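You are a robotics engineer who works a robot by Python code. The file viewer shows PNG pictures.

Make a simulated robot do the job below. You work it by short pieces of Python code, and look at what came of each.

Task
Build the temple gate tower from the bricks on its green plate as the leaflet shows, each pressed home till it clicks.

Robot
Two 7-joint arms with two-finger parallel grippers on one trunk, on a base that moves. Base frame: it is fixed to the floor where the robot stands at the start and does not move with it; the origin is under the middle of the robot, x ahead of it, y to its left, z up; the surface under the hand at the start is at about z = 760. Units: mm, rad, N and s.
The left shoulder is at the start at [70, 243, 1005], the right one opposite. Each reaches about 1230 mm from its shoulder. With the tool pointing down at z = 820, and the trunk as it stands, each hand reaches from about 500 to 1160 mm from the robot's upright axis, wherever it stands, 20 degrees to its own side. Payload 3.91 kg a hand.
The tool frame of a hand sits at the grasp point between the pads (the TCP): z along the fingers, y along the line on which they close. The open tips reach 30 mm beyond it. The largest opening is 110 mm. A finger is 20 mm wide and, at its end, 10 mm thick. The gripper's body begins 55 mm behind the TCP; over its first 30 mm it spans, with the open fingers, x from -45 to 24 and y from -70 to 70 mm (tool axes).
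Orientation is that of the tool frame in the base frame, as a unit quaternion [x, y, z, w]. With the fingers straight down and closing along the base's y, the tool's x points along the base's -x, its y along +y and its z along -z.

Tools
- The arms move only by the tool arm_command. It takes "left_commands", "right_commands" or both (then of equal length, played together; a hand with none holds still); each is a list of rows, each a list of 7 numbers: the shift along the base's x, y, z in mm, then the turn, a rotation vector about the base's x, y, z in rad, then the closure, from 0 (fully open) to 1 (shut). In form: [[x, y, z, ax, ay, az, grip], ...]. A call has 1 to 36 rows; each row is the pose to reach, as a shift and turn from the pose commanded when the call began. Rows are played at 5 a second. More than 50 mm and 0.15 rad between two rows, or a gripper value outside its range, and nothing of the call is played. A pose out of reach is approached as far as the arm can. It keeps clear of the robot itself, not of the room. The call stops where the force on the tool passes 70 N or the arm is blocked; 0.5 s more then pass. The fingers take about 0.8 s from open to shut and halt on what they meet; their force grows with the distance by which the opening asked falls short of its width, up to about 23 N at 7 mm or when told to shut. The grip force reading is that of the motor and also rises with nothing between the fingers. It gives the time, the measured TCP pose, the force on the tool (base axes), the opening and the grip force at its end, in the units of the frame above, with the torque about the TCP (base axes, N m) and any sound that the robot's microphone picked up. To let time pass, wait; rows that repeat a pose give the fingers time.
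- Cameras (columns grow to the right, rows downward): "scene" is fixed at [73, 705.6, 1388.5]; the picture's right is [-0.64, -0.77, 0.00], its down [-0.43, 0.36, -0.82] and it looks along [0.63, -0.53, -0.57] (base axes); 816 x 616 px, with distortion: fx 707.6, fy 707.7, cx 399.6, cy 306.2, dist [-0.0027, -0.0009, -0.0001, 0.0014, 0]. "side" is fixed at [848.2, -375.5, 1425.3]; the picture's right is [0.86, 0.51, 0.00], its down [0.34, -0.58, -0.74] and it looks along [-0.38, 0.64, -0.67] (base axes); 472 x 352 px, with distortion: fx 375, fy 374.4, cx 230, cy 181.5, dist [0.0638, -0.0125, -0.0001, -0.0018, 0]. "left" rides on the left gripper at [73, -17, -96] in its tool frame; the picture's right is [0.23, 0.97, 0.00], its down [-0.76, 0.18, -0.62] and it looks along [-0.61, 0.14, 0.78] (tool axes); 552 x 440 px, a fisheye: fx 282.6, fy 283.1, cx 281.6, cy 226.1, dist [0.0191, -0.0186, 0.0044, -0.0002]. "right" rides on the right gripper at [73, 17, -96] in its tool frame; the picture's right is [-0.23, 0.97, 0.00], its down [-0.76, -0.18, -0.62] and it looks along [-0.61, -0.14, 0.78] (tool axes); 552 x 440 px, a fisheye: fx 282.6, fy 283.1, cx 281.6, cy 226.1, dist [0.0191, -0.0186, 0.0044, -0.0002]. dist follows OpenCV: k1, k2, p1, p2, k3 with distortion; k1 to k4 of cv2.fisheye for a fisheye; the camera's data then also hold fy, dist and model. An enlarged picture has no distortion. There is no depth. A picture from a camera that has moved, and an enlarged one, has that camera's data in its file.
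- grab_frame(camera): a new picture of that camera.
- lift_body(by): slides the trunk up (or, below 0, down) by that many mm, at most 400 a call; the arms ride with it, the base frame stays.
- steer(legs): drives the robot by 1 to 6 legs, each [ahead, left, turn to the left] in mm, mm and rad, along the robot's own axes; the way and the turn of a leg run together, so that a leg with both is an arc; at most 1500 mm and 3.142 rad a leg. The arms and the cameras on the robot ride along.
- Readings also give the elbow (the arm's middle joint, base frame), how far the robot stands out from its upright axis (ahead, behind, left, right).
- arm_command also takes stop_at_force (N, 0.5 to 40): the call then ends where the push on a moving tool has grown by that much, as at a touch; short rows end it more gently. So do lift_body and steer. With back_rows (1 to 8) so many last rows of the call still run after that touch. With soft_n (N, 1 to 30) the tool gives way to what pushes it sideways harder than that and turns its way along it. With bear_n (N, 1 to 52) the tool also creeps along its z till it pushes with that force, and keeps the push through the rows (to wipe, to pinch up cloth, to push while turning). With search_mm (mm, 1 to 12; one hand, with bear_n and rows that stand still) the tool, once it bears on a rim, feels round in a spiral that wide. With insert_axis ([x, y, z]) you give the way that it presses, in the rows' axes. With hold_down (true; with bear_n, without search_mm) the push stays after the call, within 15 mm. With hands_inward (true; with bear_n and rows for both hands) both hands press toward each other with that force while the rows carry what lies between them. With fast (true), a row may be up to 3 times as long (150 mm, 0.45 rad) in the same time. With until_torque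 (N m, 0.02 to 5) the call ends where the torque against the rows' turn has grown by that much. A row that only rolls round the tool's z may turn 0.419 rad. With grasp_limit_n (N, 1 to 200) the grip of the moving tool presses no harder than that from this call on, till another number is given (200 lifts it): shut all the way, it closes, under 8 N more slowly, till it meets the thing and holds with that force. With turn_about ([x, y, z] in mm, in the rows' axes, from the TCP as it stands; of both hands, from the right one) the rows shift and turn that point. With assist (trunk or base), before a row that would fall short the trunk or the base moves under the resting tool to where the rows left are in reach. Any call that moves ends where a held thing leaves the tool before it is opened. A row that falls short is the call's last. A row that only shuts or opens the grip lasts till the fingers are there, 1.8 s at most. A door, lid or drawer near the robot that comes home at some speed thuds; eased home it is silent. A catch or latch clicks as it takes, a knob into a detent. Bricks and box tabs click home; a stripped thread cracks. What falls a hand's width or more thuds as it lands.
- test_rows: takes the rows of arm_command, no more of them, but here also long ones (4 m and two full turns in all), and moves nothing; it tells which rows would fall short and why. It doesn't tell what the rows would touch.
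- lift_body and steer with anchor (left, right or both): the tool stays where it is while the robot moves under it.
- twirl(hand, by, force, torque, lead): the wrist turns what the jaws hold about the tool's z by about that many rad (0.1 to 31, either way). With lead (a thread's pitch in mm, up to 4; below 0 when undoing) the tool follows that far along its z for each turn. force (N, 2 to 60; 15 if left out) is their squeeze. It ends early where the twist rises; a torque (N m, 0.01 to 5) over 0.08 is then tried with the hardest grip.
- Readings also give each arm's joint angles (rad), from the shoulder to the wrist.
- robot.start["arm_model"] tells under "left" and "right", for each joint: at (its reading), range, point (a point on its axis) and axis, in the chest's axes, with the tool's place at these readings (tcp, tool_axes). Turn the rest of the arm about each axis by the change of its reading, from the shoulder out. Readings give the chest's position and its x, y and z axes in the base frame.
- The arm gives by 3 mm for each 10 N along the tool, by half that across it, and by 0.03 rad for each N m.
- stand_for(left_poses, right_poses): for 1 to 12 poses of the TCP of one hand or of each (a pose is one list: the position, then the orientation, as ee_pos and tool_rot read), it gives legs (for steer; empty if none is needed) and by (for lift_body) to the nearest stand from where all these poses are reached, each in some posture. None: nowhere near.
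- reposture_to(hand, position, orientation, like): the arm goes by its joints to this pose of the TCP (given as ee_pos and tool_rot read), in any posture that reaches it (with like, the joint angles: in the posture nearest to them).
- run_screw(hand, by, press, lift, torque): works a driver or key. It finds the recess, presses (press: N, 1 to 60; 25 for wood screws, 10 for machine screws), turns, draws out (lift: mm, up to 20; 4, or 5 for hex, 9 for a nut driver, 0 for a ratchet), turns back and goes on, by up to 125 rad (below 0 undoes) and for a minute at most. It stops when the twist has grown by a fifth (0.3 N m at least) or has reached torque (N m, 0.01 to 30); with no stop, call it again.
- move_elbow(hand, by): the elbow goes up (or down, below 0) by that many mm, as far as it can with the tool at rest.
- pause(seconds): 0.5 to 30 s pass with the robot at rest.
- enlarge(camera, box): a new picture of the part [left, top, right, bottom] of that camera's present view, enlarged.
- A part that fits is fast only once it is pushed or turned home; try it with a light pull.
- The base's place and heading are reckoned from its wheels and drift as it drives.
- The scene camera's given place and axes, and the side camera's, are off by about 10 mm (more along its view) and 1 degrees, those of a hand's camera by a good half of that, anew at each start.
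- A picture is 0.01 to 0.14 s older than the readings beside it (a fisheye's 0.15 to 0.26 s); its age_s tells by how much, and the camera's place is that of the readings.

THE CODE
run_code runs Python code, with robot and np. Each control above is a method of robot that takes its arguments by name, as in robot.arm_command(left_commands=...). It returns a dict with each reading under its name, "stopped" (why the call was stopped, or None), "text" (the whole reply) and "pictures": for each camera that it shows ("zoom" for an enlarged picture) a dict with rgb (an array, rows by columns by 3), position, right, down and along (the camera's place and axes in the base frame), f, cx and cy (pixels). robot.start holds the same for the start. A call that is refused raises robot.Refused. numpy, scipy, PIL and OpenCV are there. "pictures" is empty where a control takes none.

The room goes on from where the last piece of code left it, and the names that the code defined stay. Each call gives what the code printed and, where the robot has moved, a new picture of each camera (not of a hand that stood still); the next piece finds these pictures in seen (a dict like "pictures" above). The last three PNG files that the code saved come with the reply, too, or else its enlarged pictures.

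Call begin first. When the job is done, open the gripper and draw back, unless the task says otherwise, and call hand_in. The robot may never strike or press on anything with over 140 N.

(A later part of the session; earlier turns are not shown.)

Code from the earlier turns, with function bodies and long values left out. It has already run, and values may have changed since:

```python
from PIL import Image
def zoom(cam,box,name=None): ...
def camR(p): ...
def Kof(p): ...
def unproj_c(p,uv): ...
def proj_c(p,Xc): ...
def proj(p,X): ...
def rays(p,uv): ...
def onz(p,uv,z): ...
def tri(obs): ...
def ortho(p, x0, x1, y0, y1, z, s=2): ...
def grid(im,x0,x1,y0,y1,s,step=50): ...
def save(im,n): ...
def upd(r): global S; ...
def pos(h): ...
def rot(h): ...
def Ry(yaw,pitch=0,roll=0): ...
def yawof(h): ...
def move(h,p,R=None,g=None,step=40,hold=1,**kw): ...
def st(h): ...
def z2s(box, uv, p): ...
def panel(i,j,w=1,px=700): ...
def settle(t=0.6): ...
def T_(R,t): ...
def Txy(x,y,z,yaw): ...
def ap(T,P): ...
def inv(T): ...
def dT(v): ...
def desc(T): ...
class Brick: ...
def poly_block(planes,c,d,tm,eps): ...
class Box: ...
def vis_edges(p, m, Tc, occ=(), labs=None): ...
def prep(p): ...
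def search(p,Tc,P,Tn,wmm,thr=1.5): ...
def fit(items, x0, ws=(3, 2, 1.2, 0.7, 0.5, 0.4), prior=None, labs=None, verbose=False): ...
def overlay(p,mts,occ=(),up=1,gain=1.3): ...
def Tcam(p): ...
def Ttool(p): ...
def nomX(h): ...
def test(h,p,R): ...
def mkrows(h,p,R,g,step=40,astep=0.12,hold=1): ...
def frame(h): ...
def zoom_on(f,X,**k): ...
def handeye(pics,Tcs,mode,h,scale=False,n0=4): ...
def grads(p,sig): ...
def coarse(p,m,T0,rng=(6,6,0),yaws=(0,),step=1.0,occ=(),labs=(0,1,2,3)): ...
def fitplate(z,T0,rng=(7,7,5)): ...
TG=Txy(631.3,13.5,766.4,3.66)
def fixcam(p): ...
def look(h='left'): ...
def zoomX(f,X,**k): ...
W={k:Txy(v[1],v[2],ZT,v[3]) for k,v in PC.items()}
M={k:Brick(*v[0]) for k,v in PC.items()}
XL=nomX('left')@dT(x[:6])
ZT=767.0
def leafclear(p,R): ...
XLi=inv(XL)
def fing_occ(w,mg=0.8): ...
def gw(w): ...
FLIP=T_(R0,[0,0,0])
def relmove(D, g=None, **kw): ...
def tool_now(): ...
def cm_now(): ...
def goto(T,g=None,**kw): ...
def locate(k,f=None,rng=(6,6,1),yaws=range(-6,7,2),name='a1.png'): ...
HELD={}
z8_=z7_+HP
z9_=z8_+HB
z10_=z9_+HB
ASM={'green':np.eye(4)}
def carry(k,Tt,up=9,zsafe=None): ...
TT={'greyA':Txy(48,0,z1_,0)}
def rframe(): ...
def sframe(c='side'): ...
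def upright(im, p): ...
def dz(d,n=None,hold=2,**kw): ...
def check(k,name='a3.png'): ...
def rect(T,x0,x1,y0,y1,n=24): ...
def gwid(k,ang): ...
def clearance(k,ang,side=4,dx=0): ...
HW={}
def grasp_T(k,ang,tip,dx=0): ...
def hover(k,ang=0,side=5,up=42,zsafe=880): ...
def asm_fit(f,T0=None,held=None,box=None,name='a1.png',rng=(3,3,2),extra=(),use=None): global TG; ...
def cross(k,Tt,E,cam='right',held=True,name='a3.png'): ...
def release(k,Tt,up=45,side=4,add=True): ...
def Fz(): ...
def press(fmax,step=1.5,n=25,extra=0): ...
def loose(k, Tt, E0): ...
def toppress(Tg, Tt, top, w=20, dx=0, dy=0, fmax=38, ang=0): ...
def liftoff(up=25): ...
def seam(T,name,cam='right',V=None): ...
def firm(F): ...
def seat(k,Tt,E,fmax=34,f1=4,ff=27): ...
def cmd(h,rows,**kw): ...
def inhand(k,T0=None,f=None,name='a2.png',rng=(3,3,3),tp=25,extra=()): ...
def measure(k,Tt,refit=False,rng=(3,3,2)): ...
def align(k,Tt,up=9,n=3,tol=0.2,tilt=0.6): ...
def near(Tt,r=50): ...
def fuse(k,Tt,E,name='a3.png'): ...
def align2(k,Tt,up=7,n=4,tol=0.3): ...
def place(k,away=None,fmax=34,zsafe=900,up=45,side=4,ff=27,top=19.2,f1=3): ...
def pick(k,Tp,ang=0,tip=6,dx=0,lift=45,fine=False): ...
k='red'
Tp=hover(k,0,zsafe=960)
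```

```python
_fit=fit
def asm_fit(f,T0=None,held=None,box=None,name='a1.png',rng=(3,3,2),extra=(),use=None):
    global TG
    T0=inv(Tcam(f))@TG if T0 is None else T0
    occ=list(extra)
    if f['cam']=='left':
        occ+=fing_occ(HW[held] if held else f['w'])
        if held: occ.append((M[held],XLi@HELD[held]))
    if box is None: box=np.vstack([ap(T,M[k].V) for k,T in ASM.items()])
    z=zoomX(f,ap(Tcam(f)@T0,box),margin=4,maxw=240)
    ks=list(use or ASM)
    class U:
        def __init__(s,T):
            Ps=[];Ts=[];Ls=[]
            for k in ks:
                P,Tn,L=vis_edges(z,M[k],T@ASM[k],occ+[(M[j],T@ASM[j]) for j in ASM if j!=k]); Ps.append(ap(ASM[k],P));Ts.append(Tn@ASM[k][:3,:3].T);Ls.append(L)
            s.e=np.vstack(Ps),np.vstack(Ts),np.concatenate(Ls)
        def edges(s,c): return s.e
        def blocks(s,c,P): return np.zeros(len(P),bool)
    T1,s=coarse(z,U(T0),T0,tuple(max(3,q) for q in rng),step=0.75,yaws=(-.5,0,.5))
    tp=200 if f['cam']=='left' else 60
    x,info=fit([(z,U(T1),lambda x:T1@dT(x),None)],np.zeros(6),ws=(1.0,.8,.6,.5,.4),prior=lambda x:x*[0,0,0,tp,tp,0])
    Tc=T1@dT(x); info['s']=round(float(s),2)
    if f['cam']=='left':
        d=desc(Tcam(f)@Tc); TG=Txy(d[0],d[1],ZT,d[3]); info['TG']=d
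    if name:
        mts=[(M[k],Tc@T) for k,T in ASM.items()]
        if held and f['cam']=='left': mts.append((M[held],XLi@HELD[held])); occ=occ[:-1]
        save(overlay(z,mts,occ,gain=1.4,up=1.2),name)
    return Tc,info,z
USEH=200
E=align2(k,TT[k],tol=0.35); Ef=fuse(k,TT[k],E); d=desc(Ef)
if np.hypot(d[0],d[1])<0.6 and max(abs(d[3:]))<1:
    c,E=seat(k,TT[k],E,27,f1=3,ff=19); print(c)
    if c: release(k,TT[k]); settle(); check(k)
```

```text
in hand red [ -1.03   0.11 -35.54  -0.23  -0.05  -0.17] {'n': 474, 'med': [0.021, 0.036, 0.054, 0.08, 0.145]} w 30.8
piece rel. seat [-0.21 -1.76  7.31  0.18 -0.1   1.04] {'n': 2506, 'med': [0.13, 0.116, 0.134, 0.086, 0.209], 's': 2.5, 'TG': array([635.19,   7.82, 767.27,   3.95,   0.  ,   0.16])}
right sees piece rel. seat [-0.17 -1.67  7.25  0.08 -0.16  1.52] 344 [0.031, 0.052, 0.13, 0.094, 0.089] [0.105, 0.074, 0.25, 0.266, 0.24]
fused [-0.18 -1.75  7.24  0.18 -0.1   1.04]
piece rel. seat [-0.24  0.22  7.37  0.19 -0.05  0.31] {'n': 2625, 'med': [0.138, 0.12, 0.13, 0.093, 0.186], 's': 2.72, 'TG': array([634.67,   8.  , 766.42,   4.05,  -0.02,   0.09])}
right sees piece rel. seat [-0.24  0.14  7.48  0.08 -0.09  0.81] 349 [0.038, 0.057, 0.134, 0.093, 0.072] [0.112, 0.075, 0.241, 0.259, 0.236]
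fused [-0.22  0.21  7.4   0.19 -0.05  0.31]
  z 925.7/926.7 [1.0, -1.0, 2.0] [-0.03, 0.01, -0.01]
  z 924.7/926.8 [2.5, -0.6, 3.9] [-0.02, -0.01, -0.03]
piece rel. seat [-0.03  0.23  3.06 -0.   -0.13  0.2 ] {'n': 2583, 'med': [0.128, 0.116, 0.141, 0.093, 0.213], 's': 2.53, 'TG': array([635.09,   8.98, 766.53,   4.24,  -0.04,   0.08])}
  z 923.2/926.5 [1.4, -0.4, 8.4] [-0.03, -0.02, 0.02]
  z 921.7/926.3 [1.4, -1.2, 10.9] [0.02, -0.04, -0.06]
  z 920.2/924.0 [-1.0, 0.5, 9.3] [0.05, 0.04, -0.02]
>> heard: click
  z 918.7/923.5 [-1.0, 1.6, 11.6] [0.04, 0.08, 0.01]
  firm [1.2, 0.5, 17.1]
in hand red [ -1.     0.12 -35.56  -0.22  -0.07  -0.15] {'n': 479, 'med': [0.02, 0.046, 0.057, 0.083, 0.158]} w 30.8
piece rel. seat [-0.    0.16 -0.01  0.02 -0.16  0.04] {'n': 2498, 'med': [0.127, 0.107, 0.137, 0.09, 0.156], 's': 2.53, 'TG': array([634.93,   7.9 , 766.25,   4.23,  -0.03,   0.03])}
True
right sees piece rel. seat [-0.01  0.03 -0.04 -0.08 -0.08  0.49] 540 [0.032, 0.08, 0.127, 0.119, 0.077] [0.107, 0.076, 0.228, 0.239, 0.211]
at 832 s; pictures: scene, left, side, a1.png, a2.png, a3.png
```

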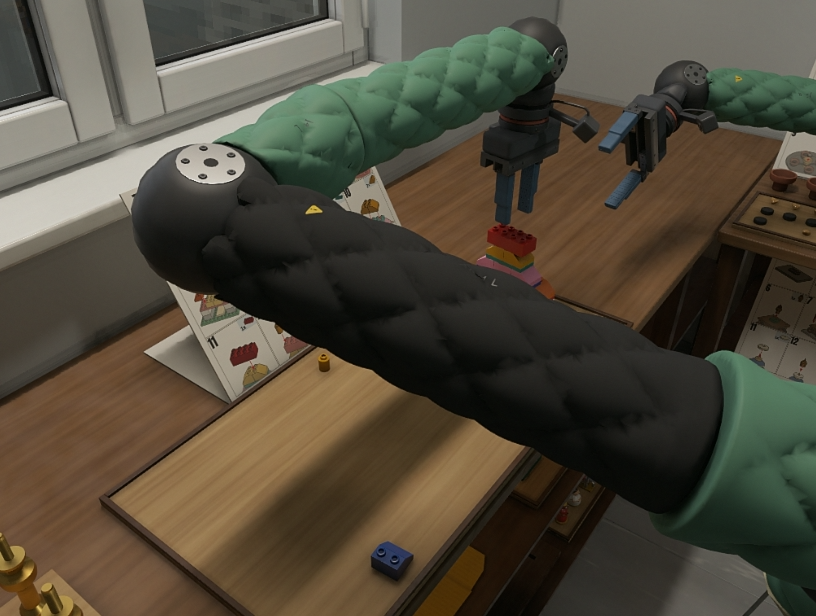

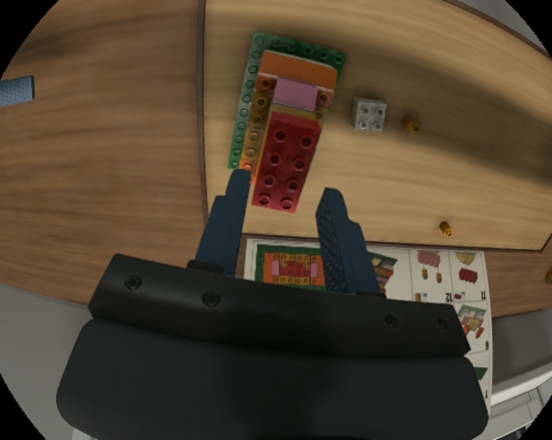

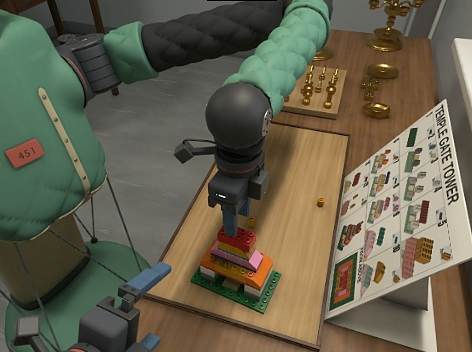

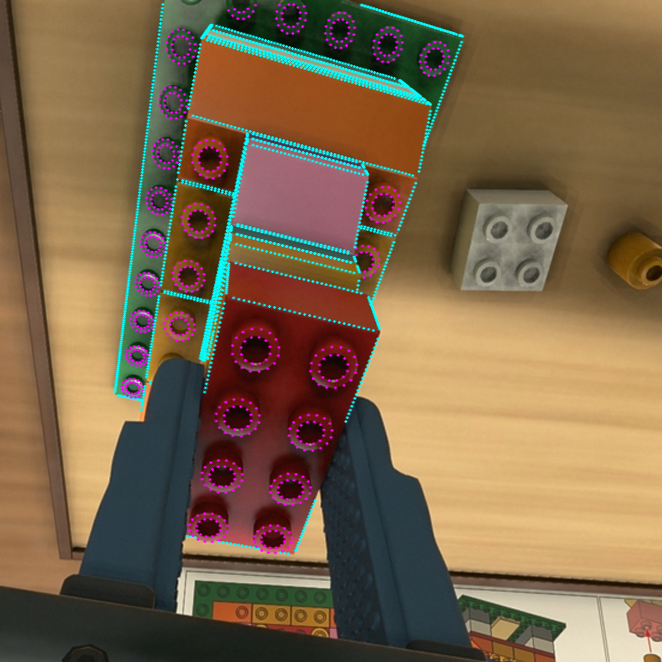

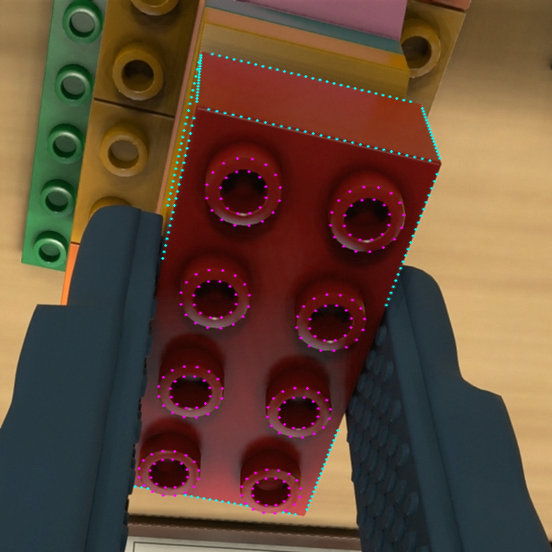

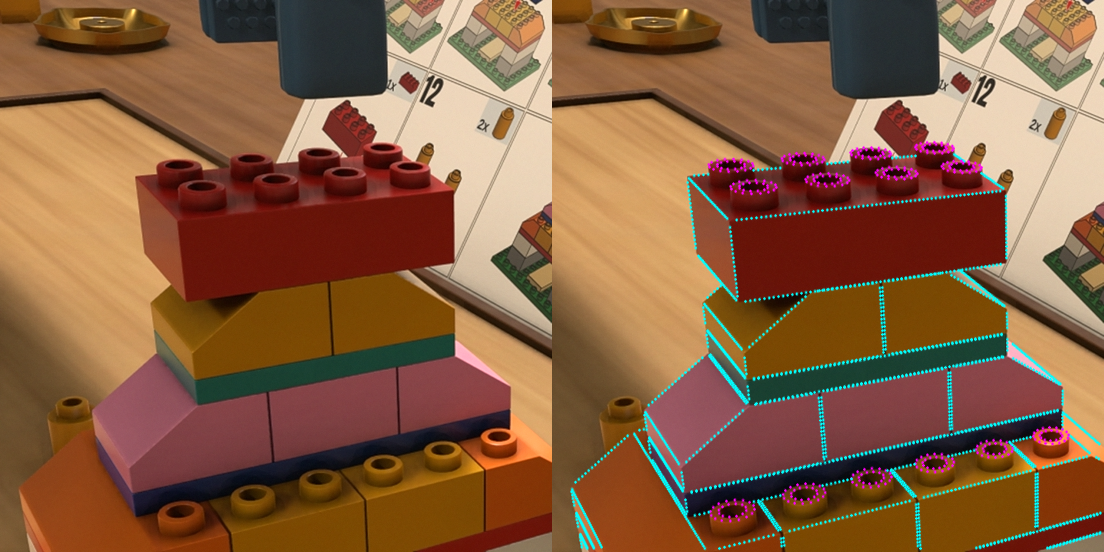

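```python
k='r1'; W[k]=Txy(*W[k][:3,3],4); Tp=hover(k,0,side=6,zsafe=975); pick(k,Tp,0,tip=7.5,fine=True)
```

```text
r1 [707.74 291.72 767.23   4.    -0.     0.01] {'n': 159, 'med': [0.029, 0.16, 0.087, 0.063, 0.084]} score 1.17
r1 [707.67 291.75 767.42   4.     0.01  -0.01] {'n': 158, 'med': [0.034, 0.129, 0.085, 0.105, 0.128]} score 1.05
residual [-0.73 -0.69  0.38 -0.22  0.35 -0.12]
left pos [708.2 292.4 805.9] rv [0.23 0.11 4.13] F [0.6, 0.1, 0.3] T [0.01, 0.01, -0.01] w 14.2 22.9
in hand r1 [  1.7    0.33 -40.1    0.    -0.22  -0.23] {'n': 95, 'med': [0.06, 0.027, 0.076, 0.098, 0.058]} w 14.2
at 843 s; pictures: scene, left, side, a2.png
```

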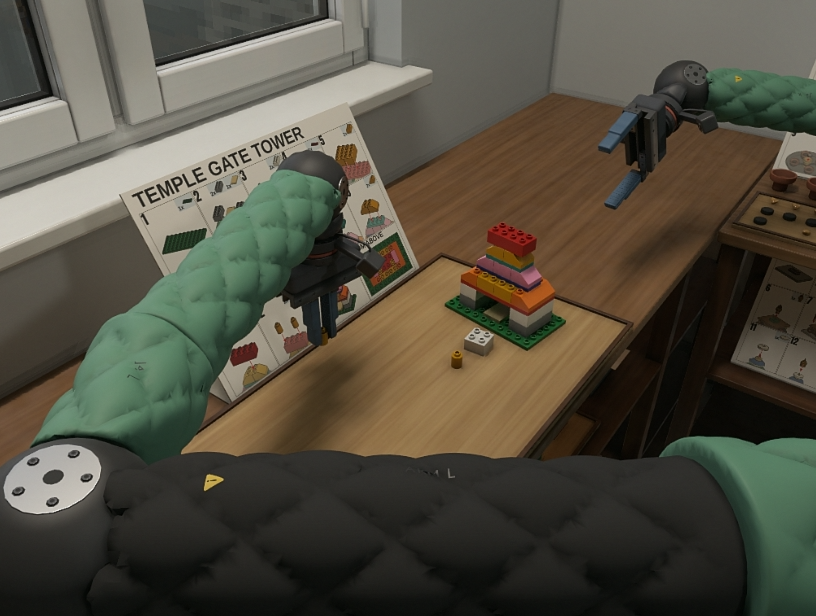

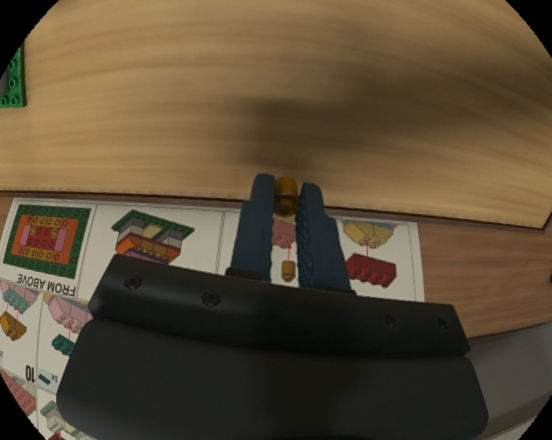

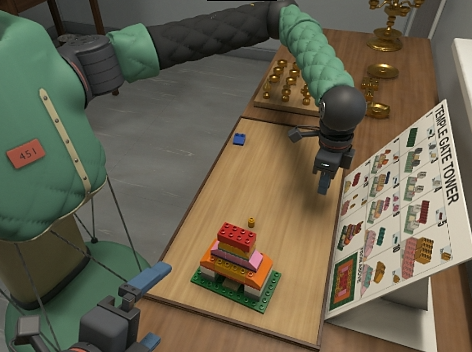

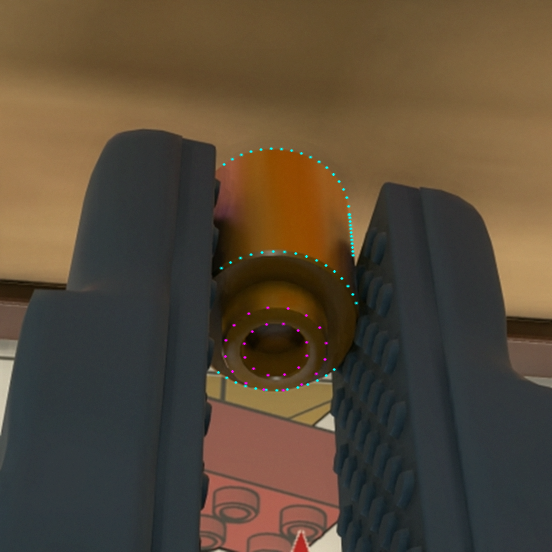

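```python
def rescale_held(k,z=-37.6):
    c=XL[:3,3]; p=ap(HELD[k],[0,0,12]); s=(-z-12-c[2])/(p[2]-c[2]); HELD[k][:3,3]+=(c+(p-c)*s)-p; print('held',desc(FLIP@HELD[k]),s)
rescale_held(k)
def joint(k,Tt,name='a3.png',fitr=False):
    # both hand cameras, one pose of the piece relative to its seat
    f=look(); m=M[k]; use=[j for j in ASM if ASM[j][2,3]+M[j].h>Tt[2,3]-45]
    TcL_,iL,_=asm_fit(f,held=k,box=near(Tt),name=None)
    E0=inv(XL@TcL_@Tt)@HELD[k]
    zl=zoomX(f,ap(Ttool(f)@HELD[k],m.V),margin=10)
    fr=rframe(); T0=inv(Tcam(fr))@TG; Tl=T0@Tt@E0@inv(HELD[k]); ex=lambda Tl:[(b,Tl) for b,_ in fing_occ(HW[k],0.8)]
    box=np.array([[a,b,zz] for a in(-36,36) for b in(-16,16) for zz in(z8_,z10_+32)])
    TcR_,iR,zr=asm_fit(fr,T0,box=box,name=None,rng=(4,4,4),extra=ex(Tl)+[(m,T0@Tt@E0)],use=use)
    oL=fing_occ(HW[k]); oR=ex(TcR_@Tt@E0@inv(HELD[k]))+[(M[j],TcR_@ASM[j]) for j in use]
    x,info=fit([(zl,m,lambda x:TcL_@Tt@E0@dT(x),lambda x:oL),(zr,m,lambda x:TcR_@Tt@E0@dT(x),lambda x:oR)],np.zeros(6),ws=(1.8,1.2,.8,.5,.4),prior=lambda x:x*[.05,.05,.05,8,8,100])
    E=E0@dT(x); print('joint',desc(E),'left alone',desc(E0),info,iL['med'],iR['med'])
    save(np.hstack([overlay(zl,[(m,TcL_@Tt@E)],oL),upright(overlay(zr,[(m,TcR_@Tt@E)]+[(M[j],TcR_@ASM[j]) for j in use],oR[:5]),zr),upright(np.clip(zr['rgb']*1.5,0,255).astype(np.uint8),zr)]),name)
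    HELD[k]=XL@TcL_@Tt@E; print('held',desc(FLIP@HELD[k])); return XL@TcL_,E
TT['r1']=Txy(24,-8,z10_,-90)
carry(k,TT[k],zsafe=985); Tg,E=joint(k,TT[k])
```

```text
held [  0.12  -0.08 -37.6    0.    -0.22  -0.23] 0.98107504731968
joint [-0.37  0.91 14.38 -0.04 -0.63 -0.05] left alone [-1.33  0.62 15.84 -0.05 -0.3  -0.2 ] {'n': 213, 'med': [0.053, 0.071, 0.172, 0.075, 0.106]} [0.096, 0.078, 0.118, 0.116, 0.286] [0.07, 0.08, 0.152, 0.108, 0.074]
held [  1.08   0.21 -39.06   0.    -0.54  -0.08]
at 849 s; pictures: scene, left, side, a3.png
```

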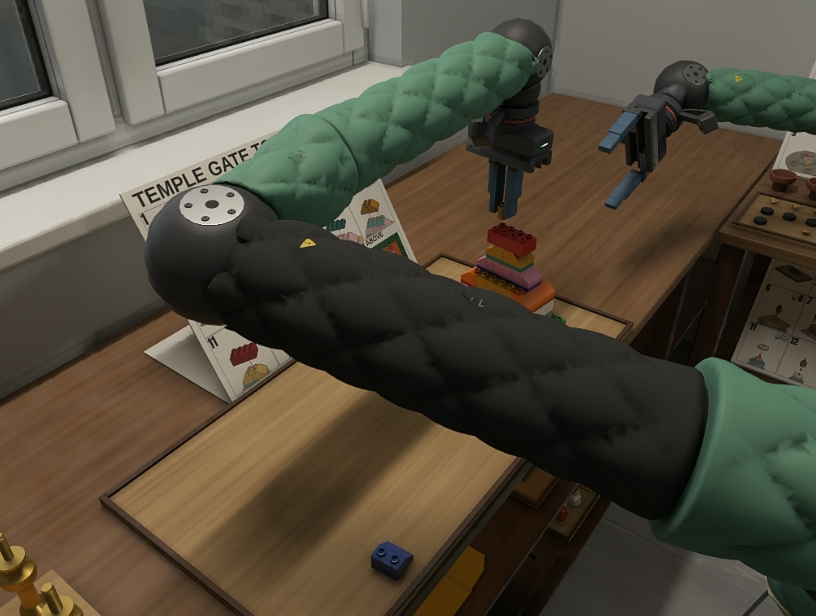

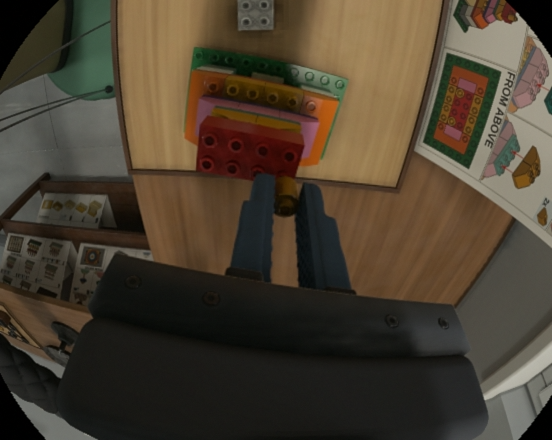

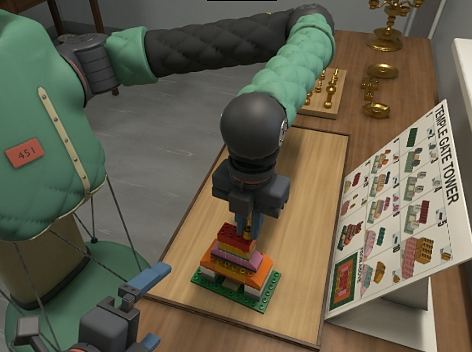

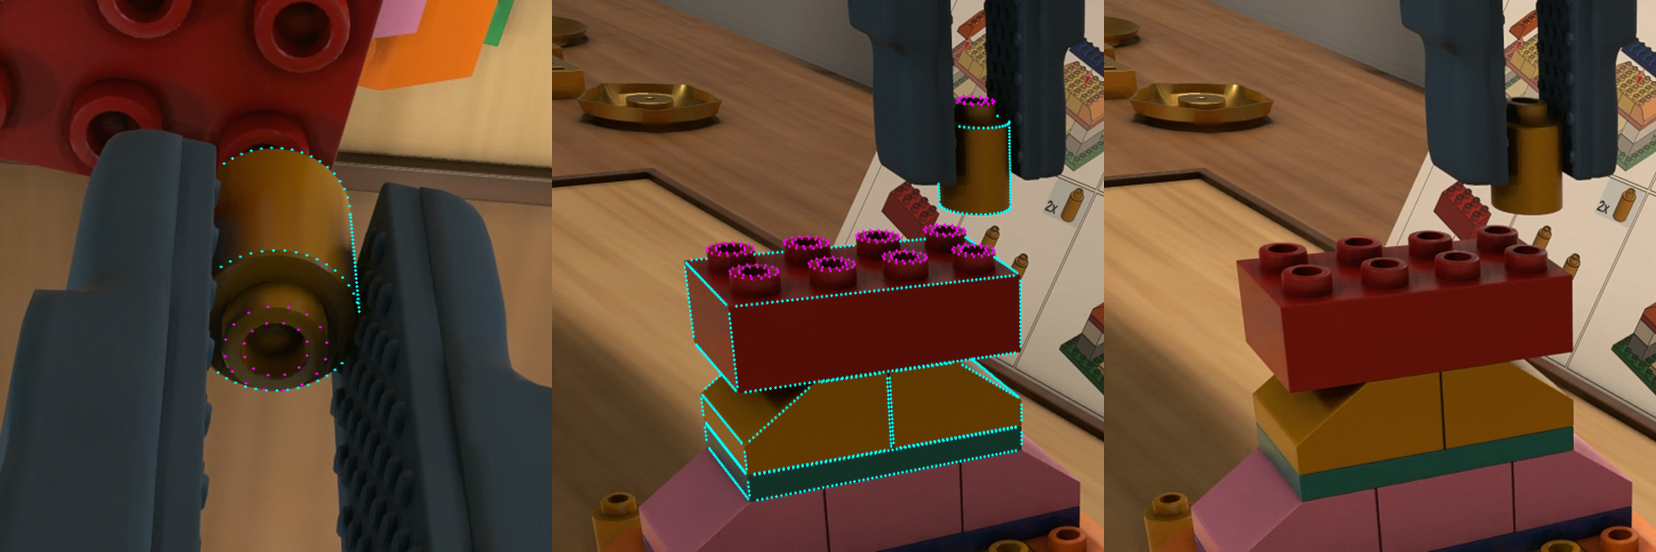

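```python
def round_align(k,Tg,E,up=6.5,n=5):
    Tt=TT[k]
    for i in range(n):
        d=desc(E)
        if np.hypot(d[0],d[1])<0.33 and abs(d[2]-up)<1.2: break
        gn=0.0 if np.hypot(d[0],d[1])>1.2 else 0.15
        Ew=E.copy(); Ew[:3,3]=[d[0]*gn,d[1]*gn,up if abs(d[2]-up)>.8 else d[2]]
        relmove(Tg@Tt@Ew@inv(HELD[k]),step=6); Tg,E=joint(k,Tt)
    return Tg,E
def round_seat(k,E,fmax=7):
    dz(-(desc(E)[2]-4.2))
    c=press(fmax,step=0.7,n=12)
    Tg,E=joint(k,TT[k]); print('clicked',c,'F',Fz()); return c,E
Tg,E=round_align(k,Tg,E)
if np.hypot(*E[:2,3])<0.55: c,E=round_seat(k,E)
```

```text
joint [-0.13  0.75  6.31 -0.05 -0.45 -0.11] left alone [-0.08  0.77  6.32 -0.05 -0.63 -0.06] {'n': 211, 'med': [0.06, 0.079, 0.13, 0.063, 0.122]} [0.103, 0.073, 0.112, 0.116, 0.283] [0.071, 0.079, 0.155, 0.11, 0.123]
held [  1.03   0.19 -39.08   0.    -0.37  -0.13]
joint [ 0.2  -0.37  6.94 -0.05 -0.63  0.08] left alone [ 0.18 -0.39  6.9  -0.05 -0.45 -0.1 ] {'n': 207, 'med': [0.052, 0.081, 0.153, 0.097, 0.074]} [0.098, 0.074, 0.116, 0.118, 0.269] [0.071, 0.082, 0.152, 0.096, 0.107]
held [  1.05   0.21 -39.04   0.    -0.55   0.06]
joint [ 0.19 -0.41  6.92 -0.05 -0.58 -0.04] left alone [ 0.21 -0.39  6.91 -0.05 -0.62  0.07] {'n': 208, 'med': [0.06, 0.086, 0.162, 0.086, 0.11]} [0.095, 0.071, 0.119, 0.135, 0.278] [0.073, 0.078, 0.154, 0.089, 0.105]
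held [  1.03   0.19 -39.03   0.    -0.51  -0.06]
joint [ 0.2  -0.4   6.91 -0.05 -0.62 -0.04] left alone [ 0.18 -0.41  6.92 -0.05 -0.58 -0.04] {'n': 211, 'med': [0.068, 0.076, 0.173, 0.083, 0.098]} [0.095, 0.072, 0.122, 0.131, 0.277] [0.072, 0.082, 0.159, 0.098, 0.091]
held [  1.06   0.2  -39.04   0.    -0.55  -0.06]
joint [-0.25  0.58  6.48 -0.04 -0.53 -0.09] left alone [-0.24  0.59  6.49 -0.04 -0.62 -0.03] {'n': 210, 'med': [0.068, 0.078, 0.155, 0.063, 0.116]} [0.101, 0.074, 0.116, 0.125, 0.27] [0.071, 0.082, 0.168, 0.104, 0.106]
held [  1.05   0.19 -39.06   0.    -0.46  -0.11]
at 855 s; pictures: scene, left, side, a3.png
```

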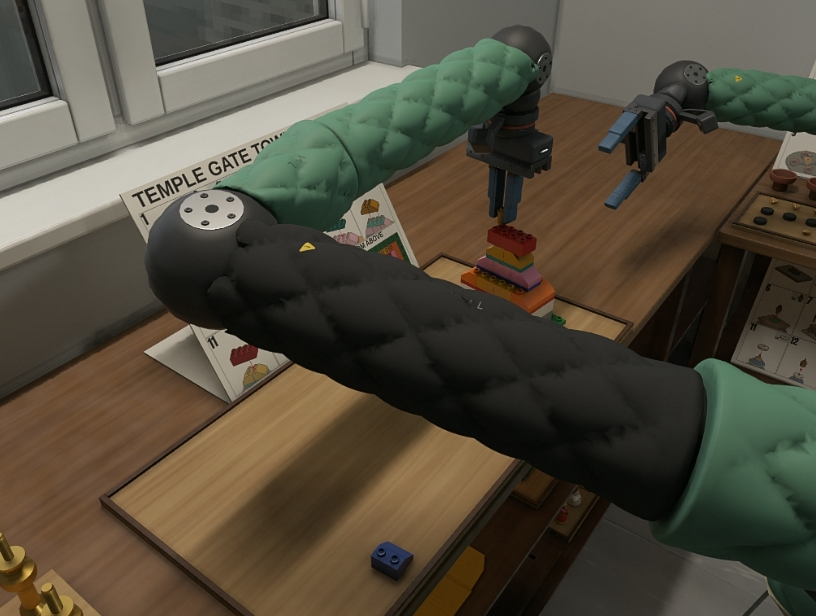

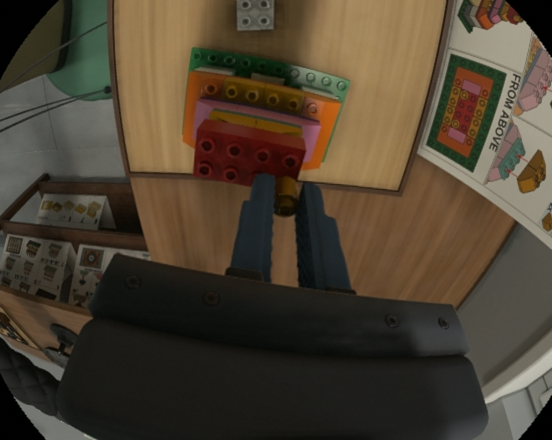

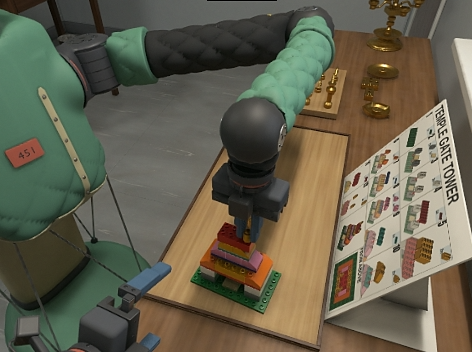

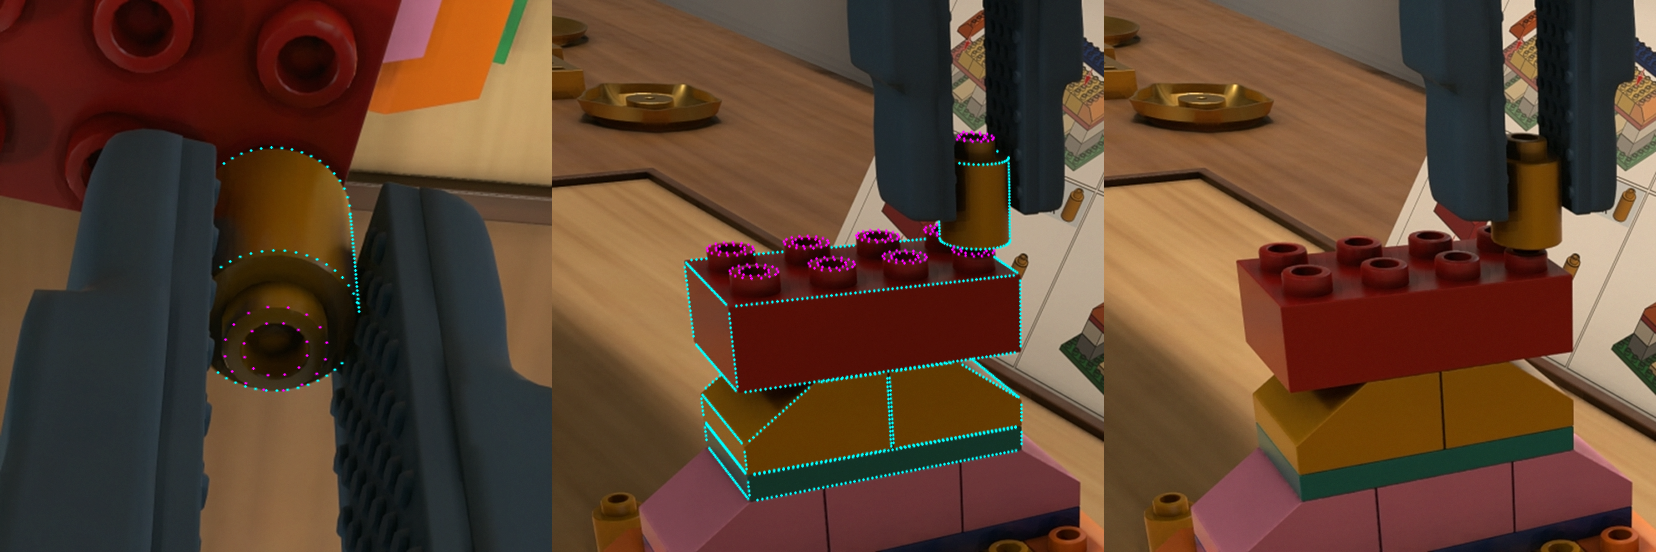

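```python
def round_align(k,Tg,E,up=6.2,n=5):
    Tt=TT[k]
    for i in range(n):
        d=desc(E)
        if np.hypot(d[0],d[1])<0.4 and abs(d[2]-up)<1.2: break
        gn=0.0 if np.hypot(d[0],d[1])>1.2 else 0.35
        Ew=E.copy(); Ew[:3,3]=[d[0]*gn,d[1]*gn,max(up,d[2])+4]
        relmove(Tg@Tt@Ew@inv(HELD[k]),step=6,hold=0); dz(up-Ew[2,3]); Tg,E=joint(k,Tt)
    return Tg,E
Tg,E=round_align(k,Tg,E)
if np.hypot(*E[:2,3])<0.55: c,E=round_seat(k,E)
```

```text
joint [-0.34  0.19  6.62 -0.04 -0.55  0.12] left alone [-0.34  0.16  6.64 -0.04 -0.55 -0.09] {'n': 203, 'med': [0.053, 0.074, 0.138, 0.093, 0.092]} [0.099, 0.073, 0.12, 0.128, 0.256] [0.071, 0.081, 0.153, 0.108, 0.11]
held [  1.05   0.21 -39.07   0.    -0.46   0.1 ]
  z 949.1/950.0 [0.2, 0.0, 0.2] [0.02, 0.02, 0.01]
  z 948.4/949.7 [-0.3, 0.2, 1.2] [0.01, 0.0, -0.02]
  z 947.7/949.7 [-0.2, -0.1, 0.2] [0.01, 0.03, -0.02]
  z 947.0/949.4 [0.8, -0.4, 2.7] [-0.07, -0.02, 0.01]
  z 946.3/948.9 [1.7, -1.4, 3.5] [-0.02, -0.05, -0.01]
  z 945.6/948.9 [1.2, -0.7, 3.1] [-0.04, -0.08, 0.0]
>> heard: click
  z 944.9/946.4 [1.6, -0.6, 3.8] [-0.01, -0.03, 0.0]
joint [ 0.04  0.1   0.43 -0.09 -0.66  0.09] left alone [ 0.03  0.1   0.41 -0.09 -0.61  0.24] {'n': 206, 'med': [0.061, 0.068, 0.139, 0.103, 0.119]} [0.092, 0.07, 0.125, 0.116, 0.253] [0.066, 0.076, 0.179, 0.099, 0.111]
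held [  1.05   0.21 -39.05   0.    -0.51  -0.05]
clicked True F 3.16
at 864 s; pictures: scene, left, side, a3.png
```

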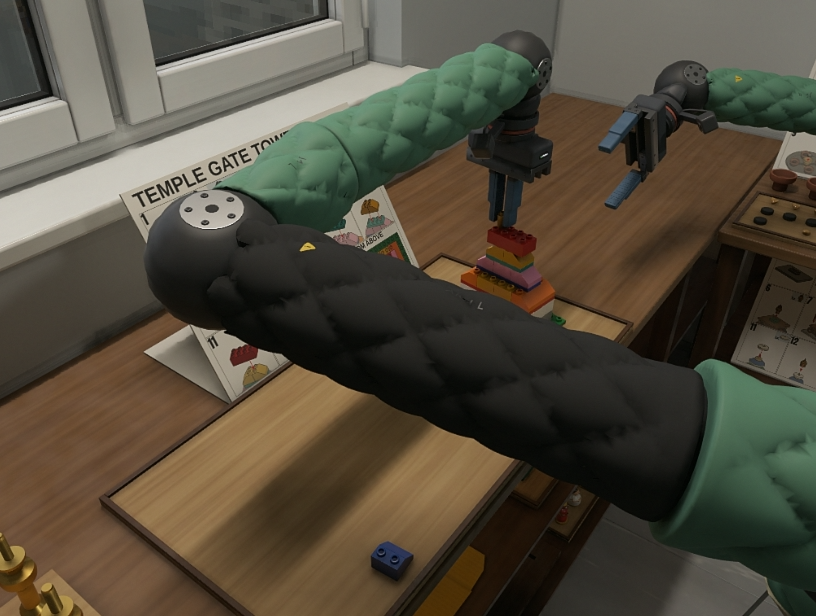

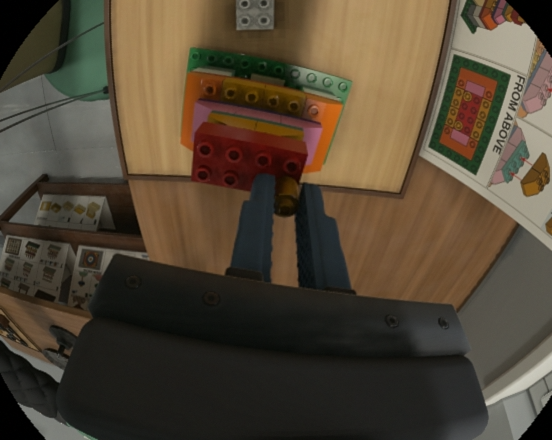

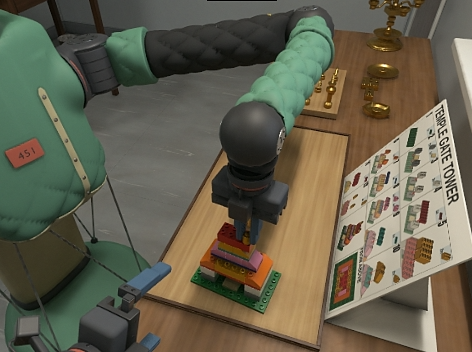

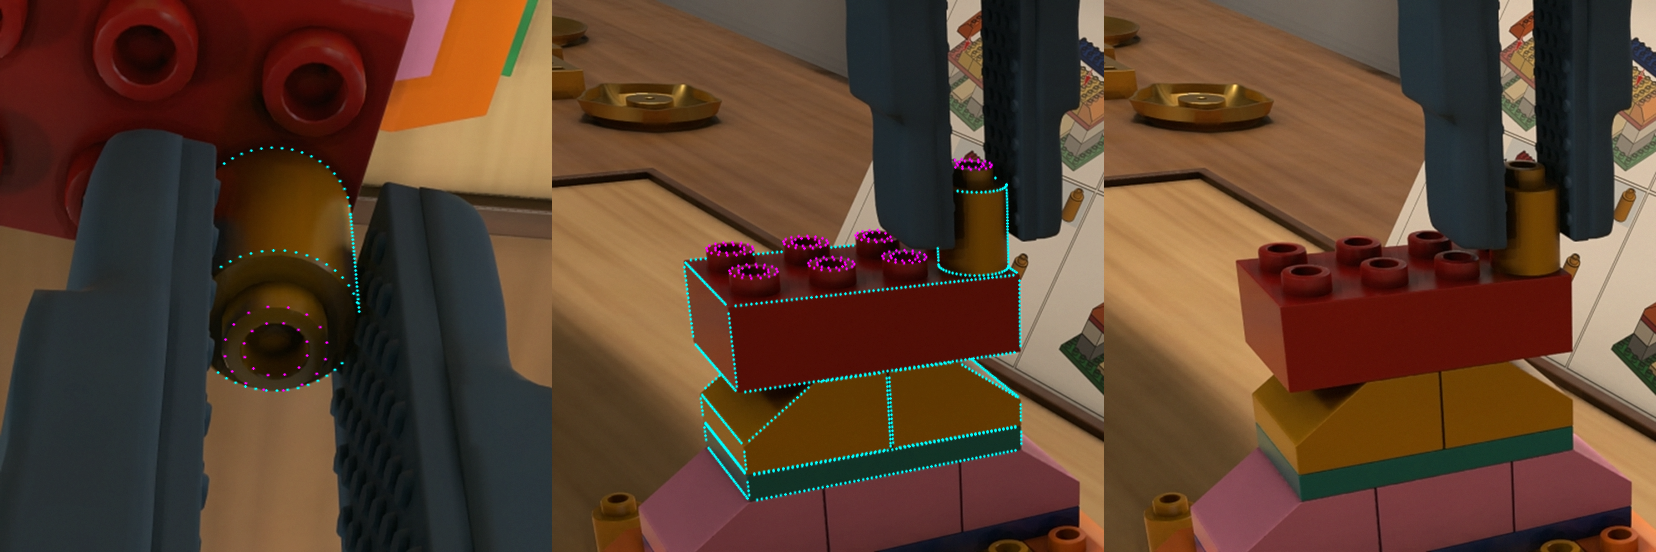

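```python
def round_finish(k):
    for i in range(4):
        dz(-0.6)
        if Fz()>5.2: break
    print('F',Fz()); Tg,E=joint(k,TT[k],name=None)
    dz(0.42*(Fz()-1.5),n=1); release(k,TT[k],up=50); settle(); check(k)
    Tr=ASM.pop(k)
    try: check('red',name=None)
    finally: ASM[k]=Tr
round_finish(k)
```

```text
F 5.35
joint [ 0.04  0.15  0.11 -0.08 -0.43 -0.17] left alone [ 0.11  0.18  0.07 -0.08 -0.59 -0.01] {'n': 209, 'med': [0.061, 0.075, 0.125, 0.104, 0.166]} [0.098, 0.071, 0.122, 0.118, 0.261] [0.075, 0.081, 0.182, 0.094, 0.106]
Traceback (most recent call last):
  File "code91", line 11, in <module>
    round_finish(k)
    ~~~~~~~~~~~~^^^
  File "code91", line 6, in round_finish
    print('F',Fz()); Tg,E=joint(k,TT[k],name=None)
                          ~~~~~^^^^^^^^^^^^^^^^^^^
  File "code88", line 17, in joint
    save(np.hstack([overlay(zl,[(m,TcL_@Tt@E)],oL),upright(overlay(zr,[(m,TcR_@Tt@E)]+[(M[j],TcR_@ASM[j]) for j in use],oR[:5]),zr),upright(np.clip(zr['rgb']*1.5,0,255).astype(np.uint8),zr)]),name)
    ~~~~^^^^^^^^^^^^^^^^^^^^^^^^^^^^^^^^^^^^^^^^^^^^^^^^^^^^^^^^^^^^^^^^^^^^^^^^^^^^^^^^^^^^^^^^^^^^^^^^^^^^^^^^^^^^^^^^^^^^^^^^^^^^^^^^^^^^^^^^^^^^^^^^^^^^^^^^^^^^^^^^^^^^^^^^^^^^^^^^^^^^^^^^^^^^^
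  File "code5", line 53, in save
    def save(im,n): Image.fromarray(im).save(n)
                    ~~~~~~~~~~~~~~~~~~~~~~~~^^^
ValueError: unknown file extension:
at 866 s; pictures: scene, side, 1643_zoom.png, 1644_zoom.png, 1646_zoom.png
```

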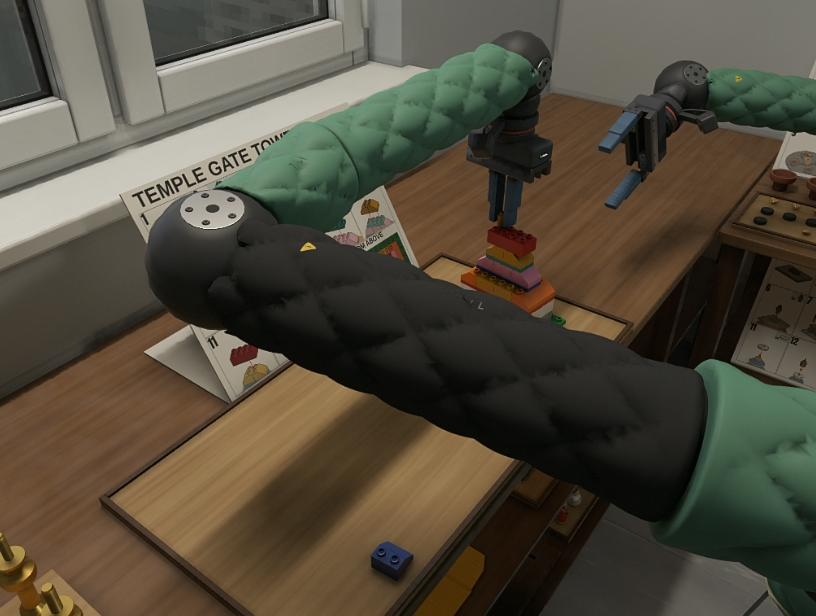

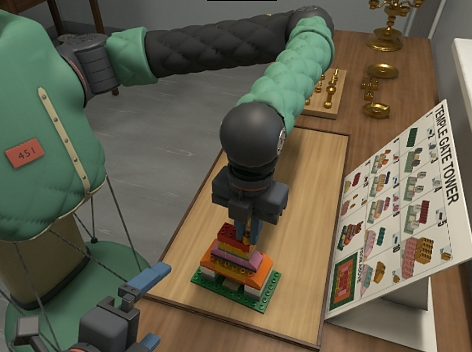

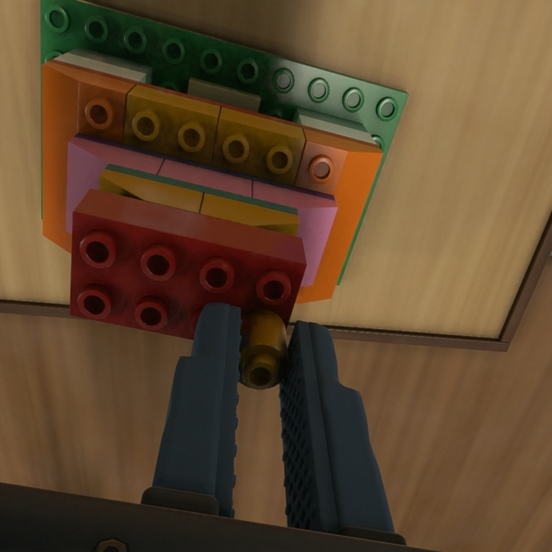

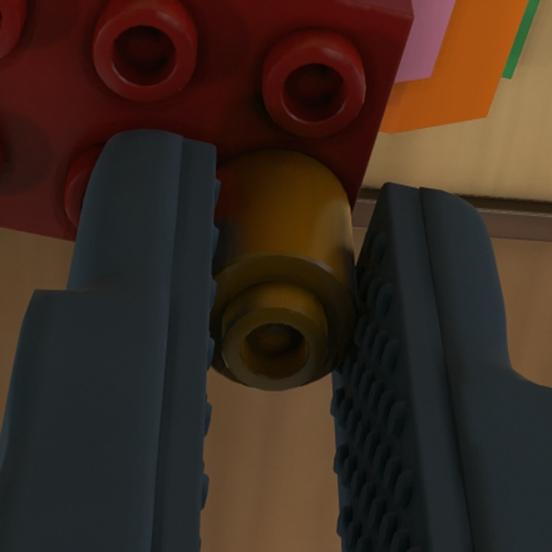

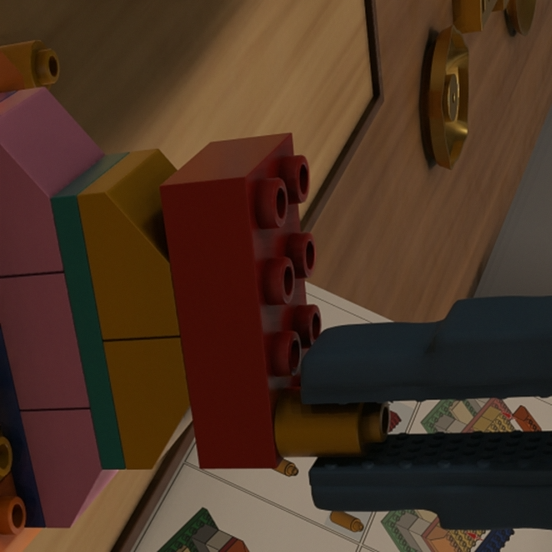

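```python
def save(im,n):
    if n: Image.fromarray(im).save(n)
dz(0.42*(Fz()-1.5),n=1); release(k,TT[k],up=50); settle(); check(k)
Tr=ASM.pop(k); check('red',name=None); ASM[k]=Tr
```

```text
right sees piece rel. seat [-0.21  0.13 -0.15  0.01 -1.74 -0.97] 148 [0.054, 0.106, 0.189, 0.079, 0.118] [0.077, 0.075, 0.139, 0.132, 0.05]
right sees piece rel. seat [ 0.01  0.03 -0.02 -0.11  0.01  0.4 ] 486 [0.032, 0.101, 0.147, 0.123, 0.078] [0.108, 0.066, 0.226, 0.238, 0.241]
at 870 s; pictures: scene, left, side, a3.png
```

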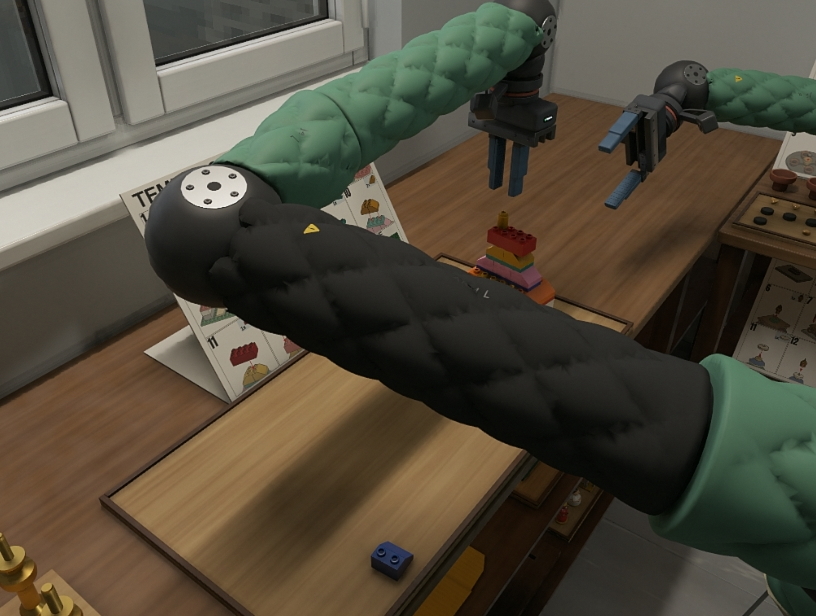

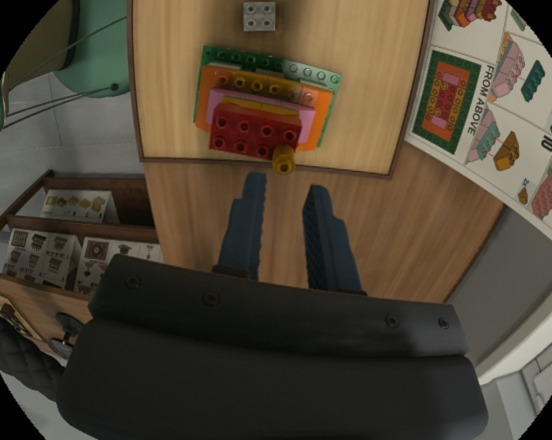

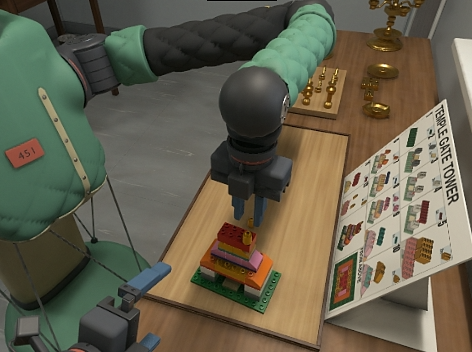

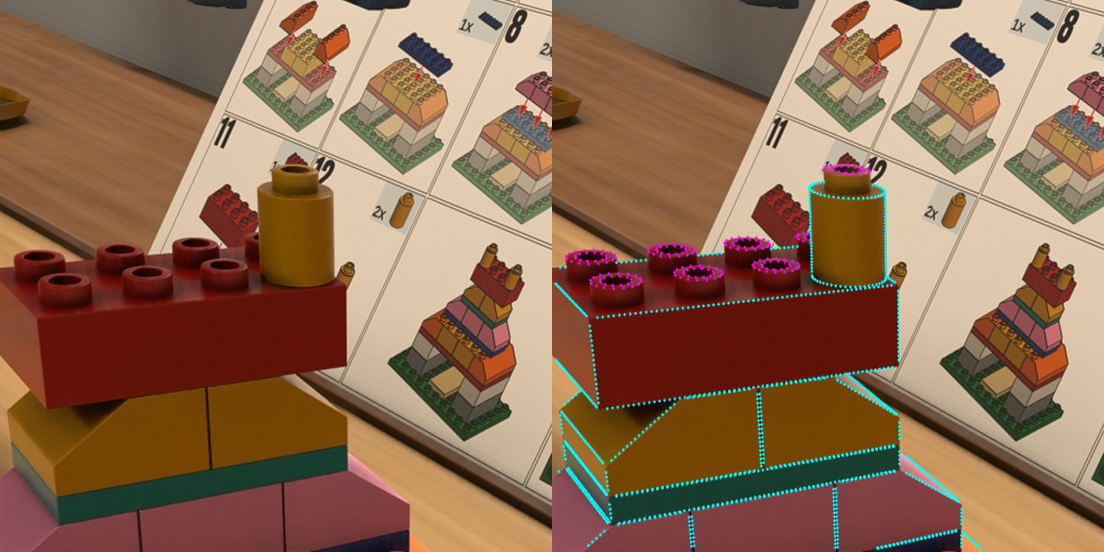

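```python
k='r2'; W[k]=Txy(*W[k][:2,3],ZT,-86); print(clearance(k,0,6)); Tp=hover(k,0,side=6,zsafe=1000); pick(k,Tp,0,tip=7,fine=True); rescale_held(k,-38.3)
```

```text
[(30.0, 'spareW'), (25.0, 'spareW')]
r2 [595.21 149.38 765.93 -86.    -0.    -0.02] {'n': 159, 'med': [0.024, 0.073, 0.1, 0.024, 0.066]} score 1.29
r2 [595.36 148.92 766.22 -86.     0.01  -0.01] {'n': 159, 'med': [0.023, 0.05, 0.118, 0.053, 0.047]} score 1.32
residual [-0.5   0.14  0.67  0.21 -0.15  0.02]
left pos [595.1 149.4 804.4] rv [ -0.38   0.13 -86.27] F [0.6, -0.2, -0.9] T [-0.02, 0.0, -0.04] w 14.8 23.2
in hand r2 [  1.34   0.25 -37.88   0.    -0.22  -0.03] {'n': 102, 'med': [0.052, 0.074, 0.102, 0.151, 0.116]} w 14.8
held [  1.61   0.31 -38.3    0.    -0.22  -0.03] 1.0032393887407067
at 883 s; pictures: scene, left, side, a2.png
```

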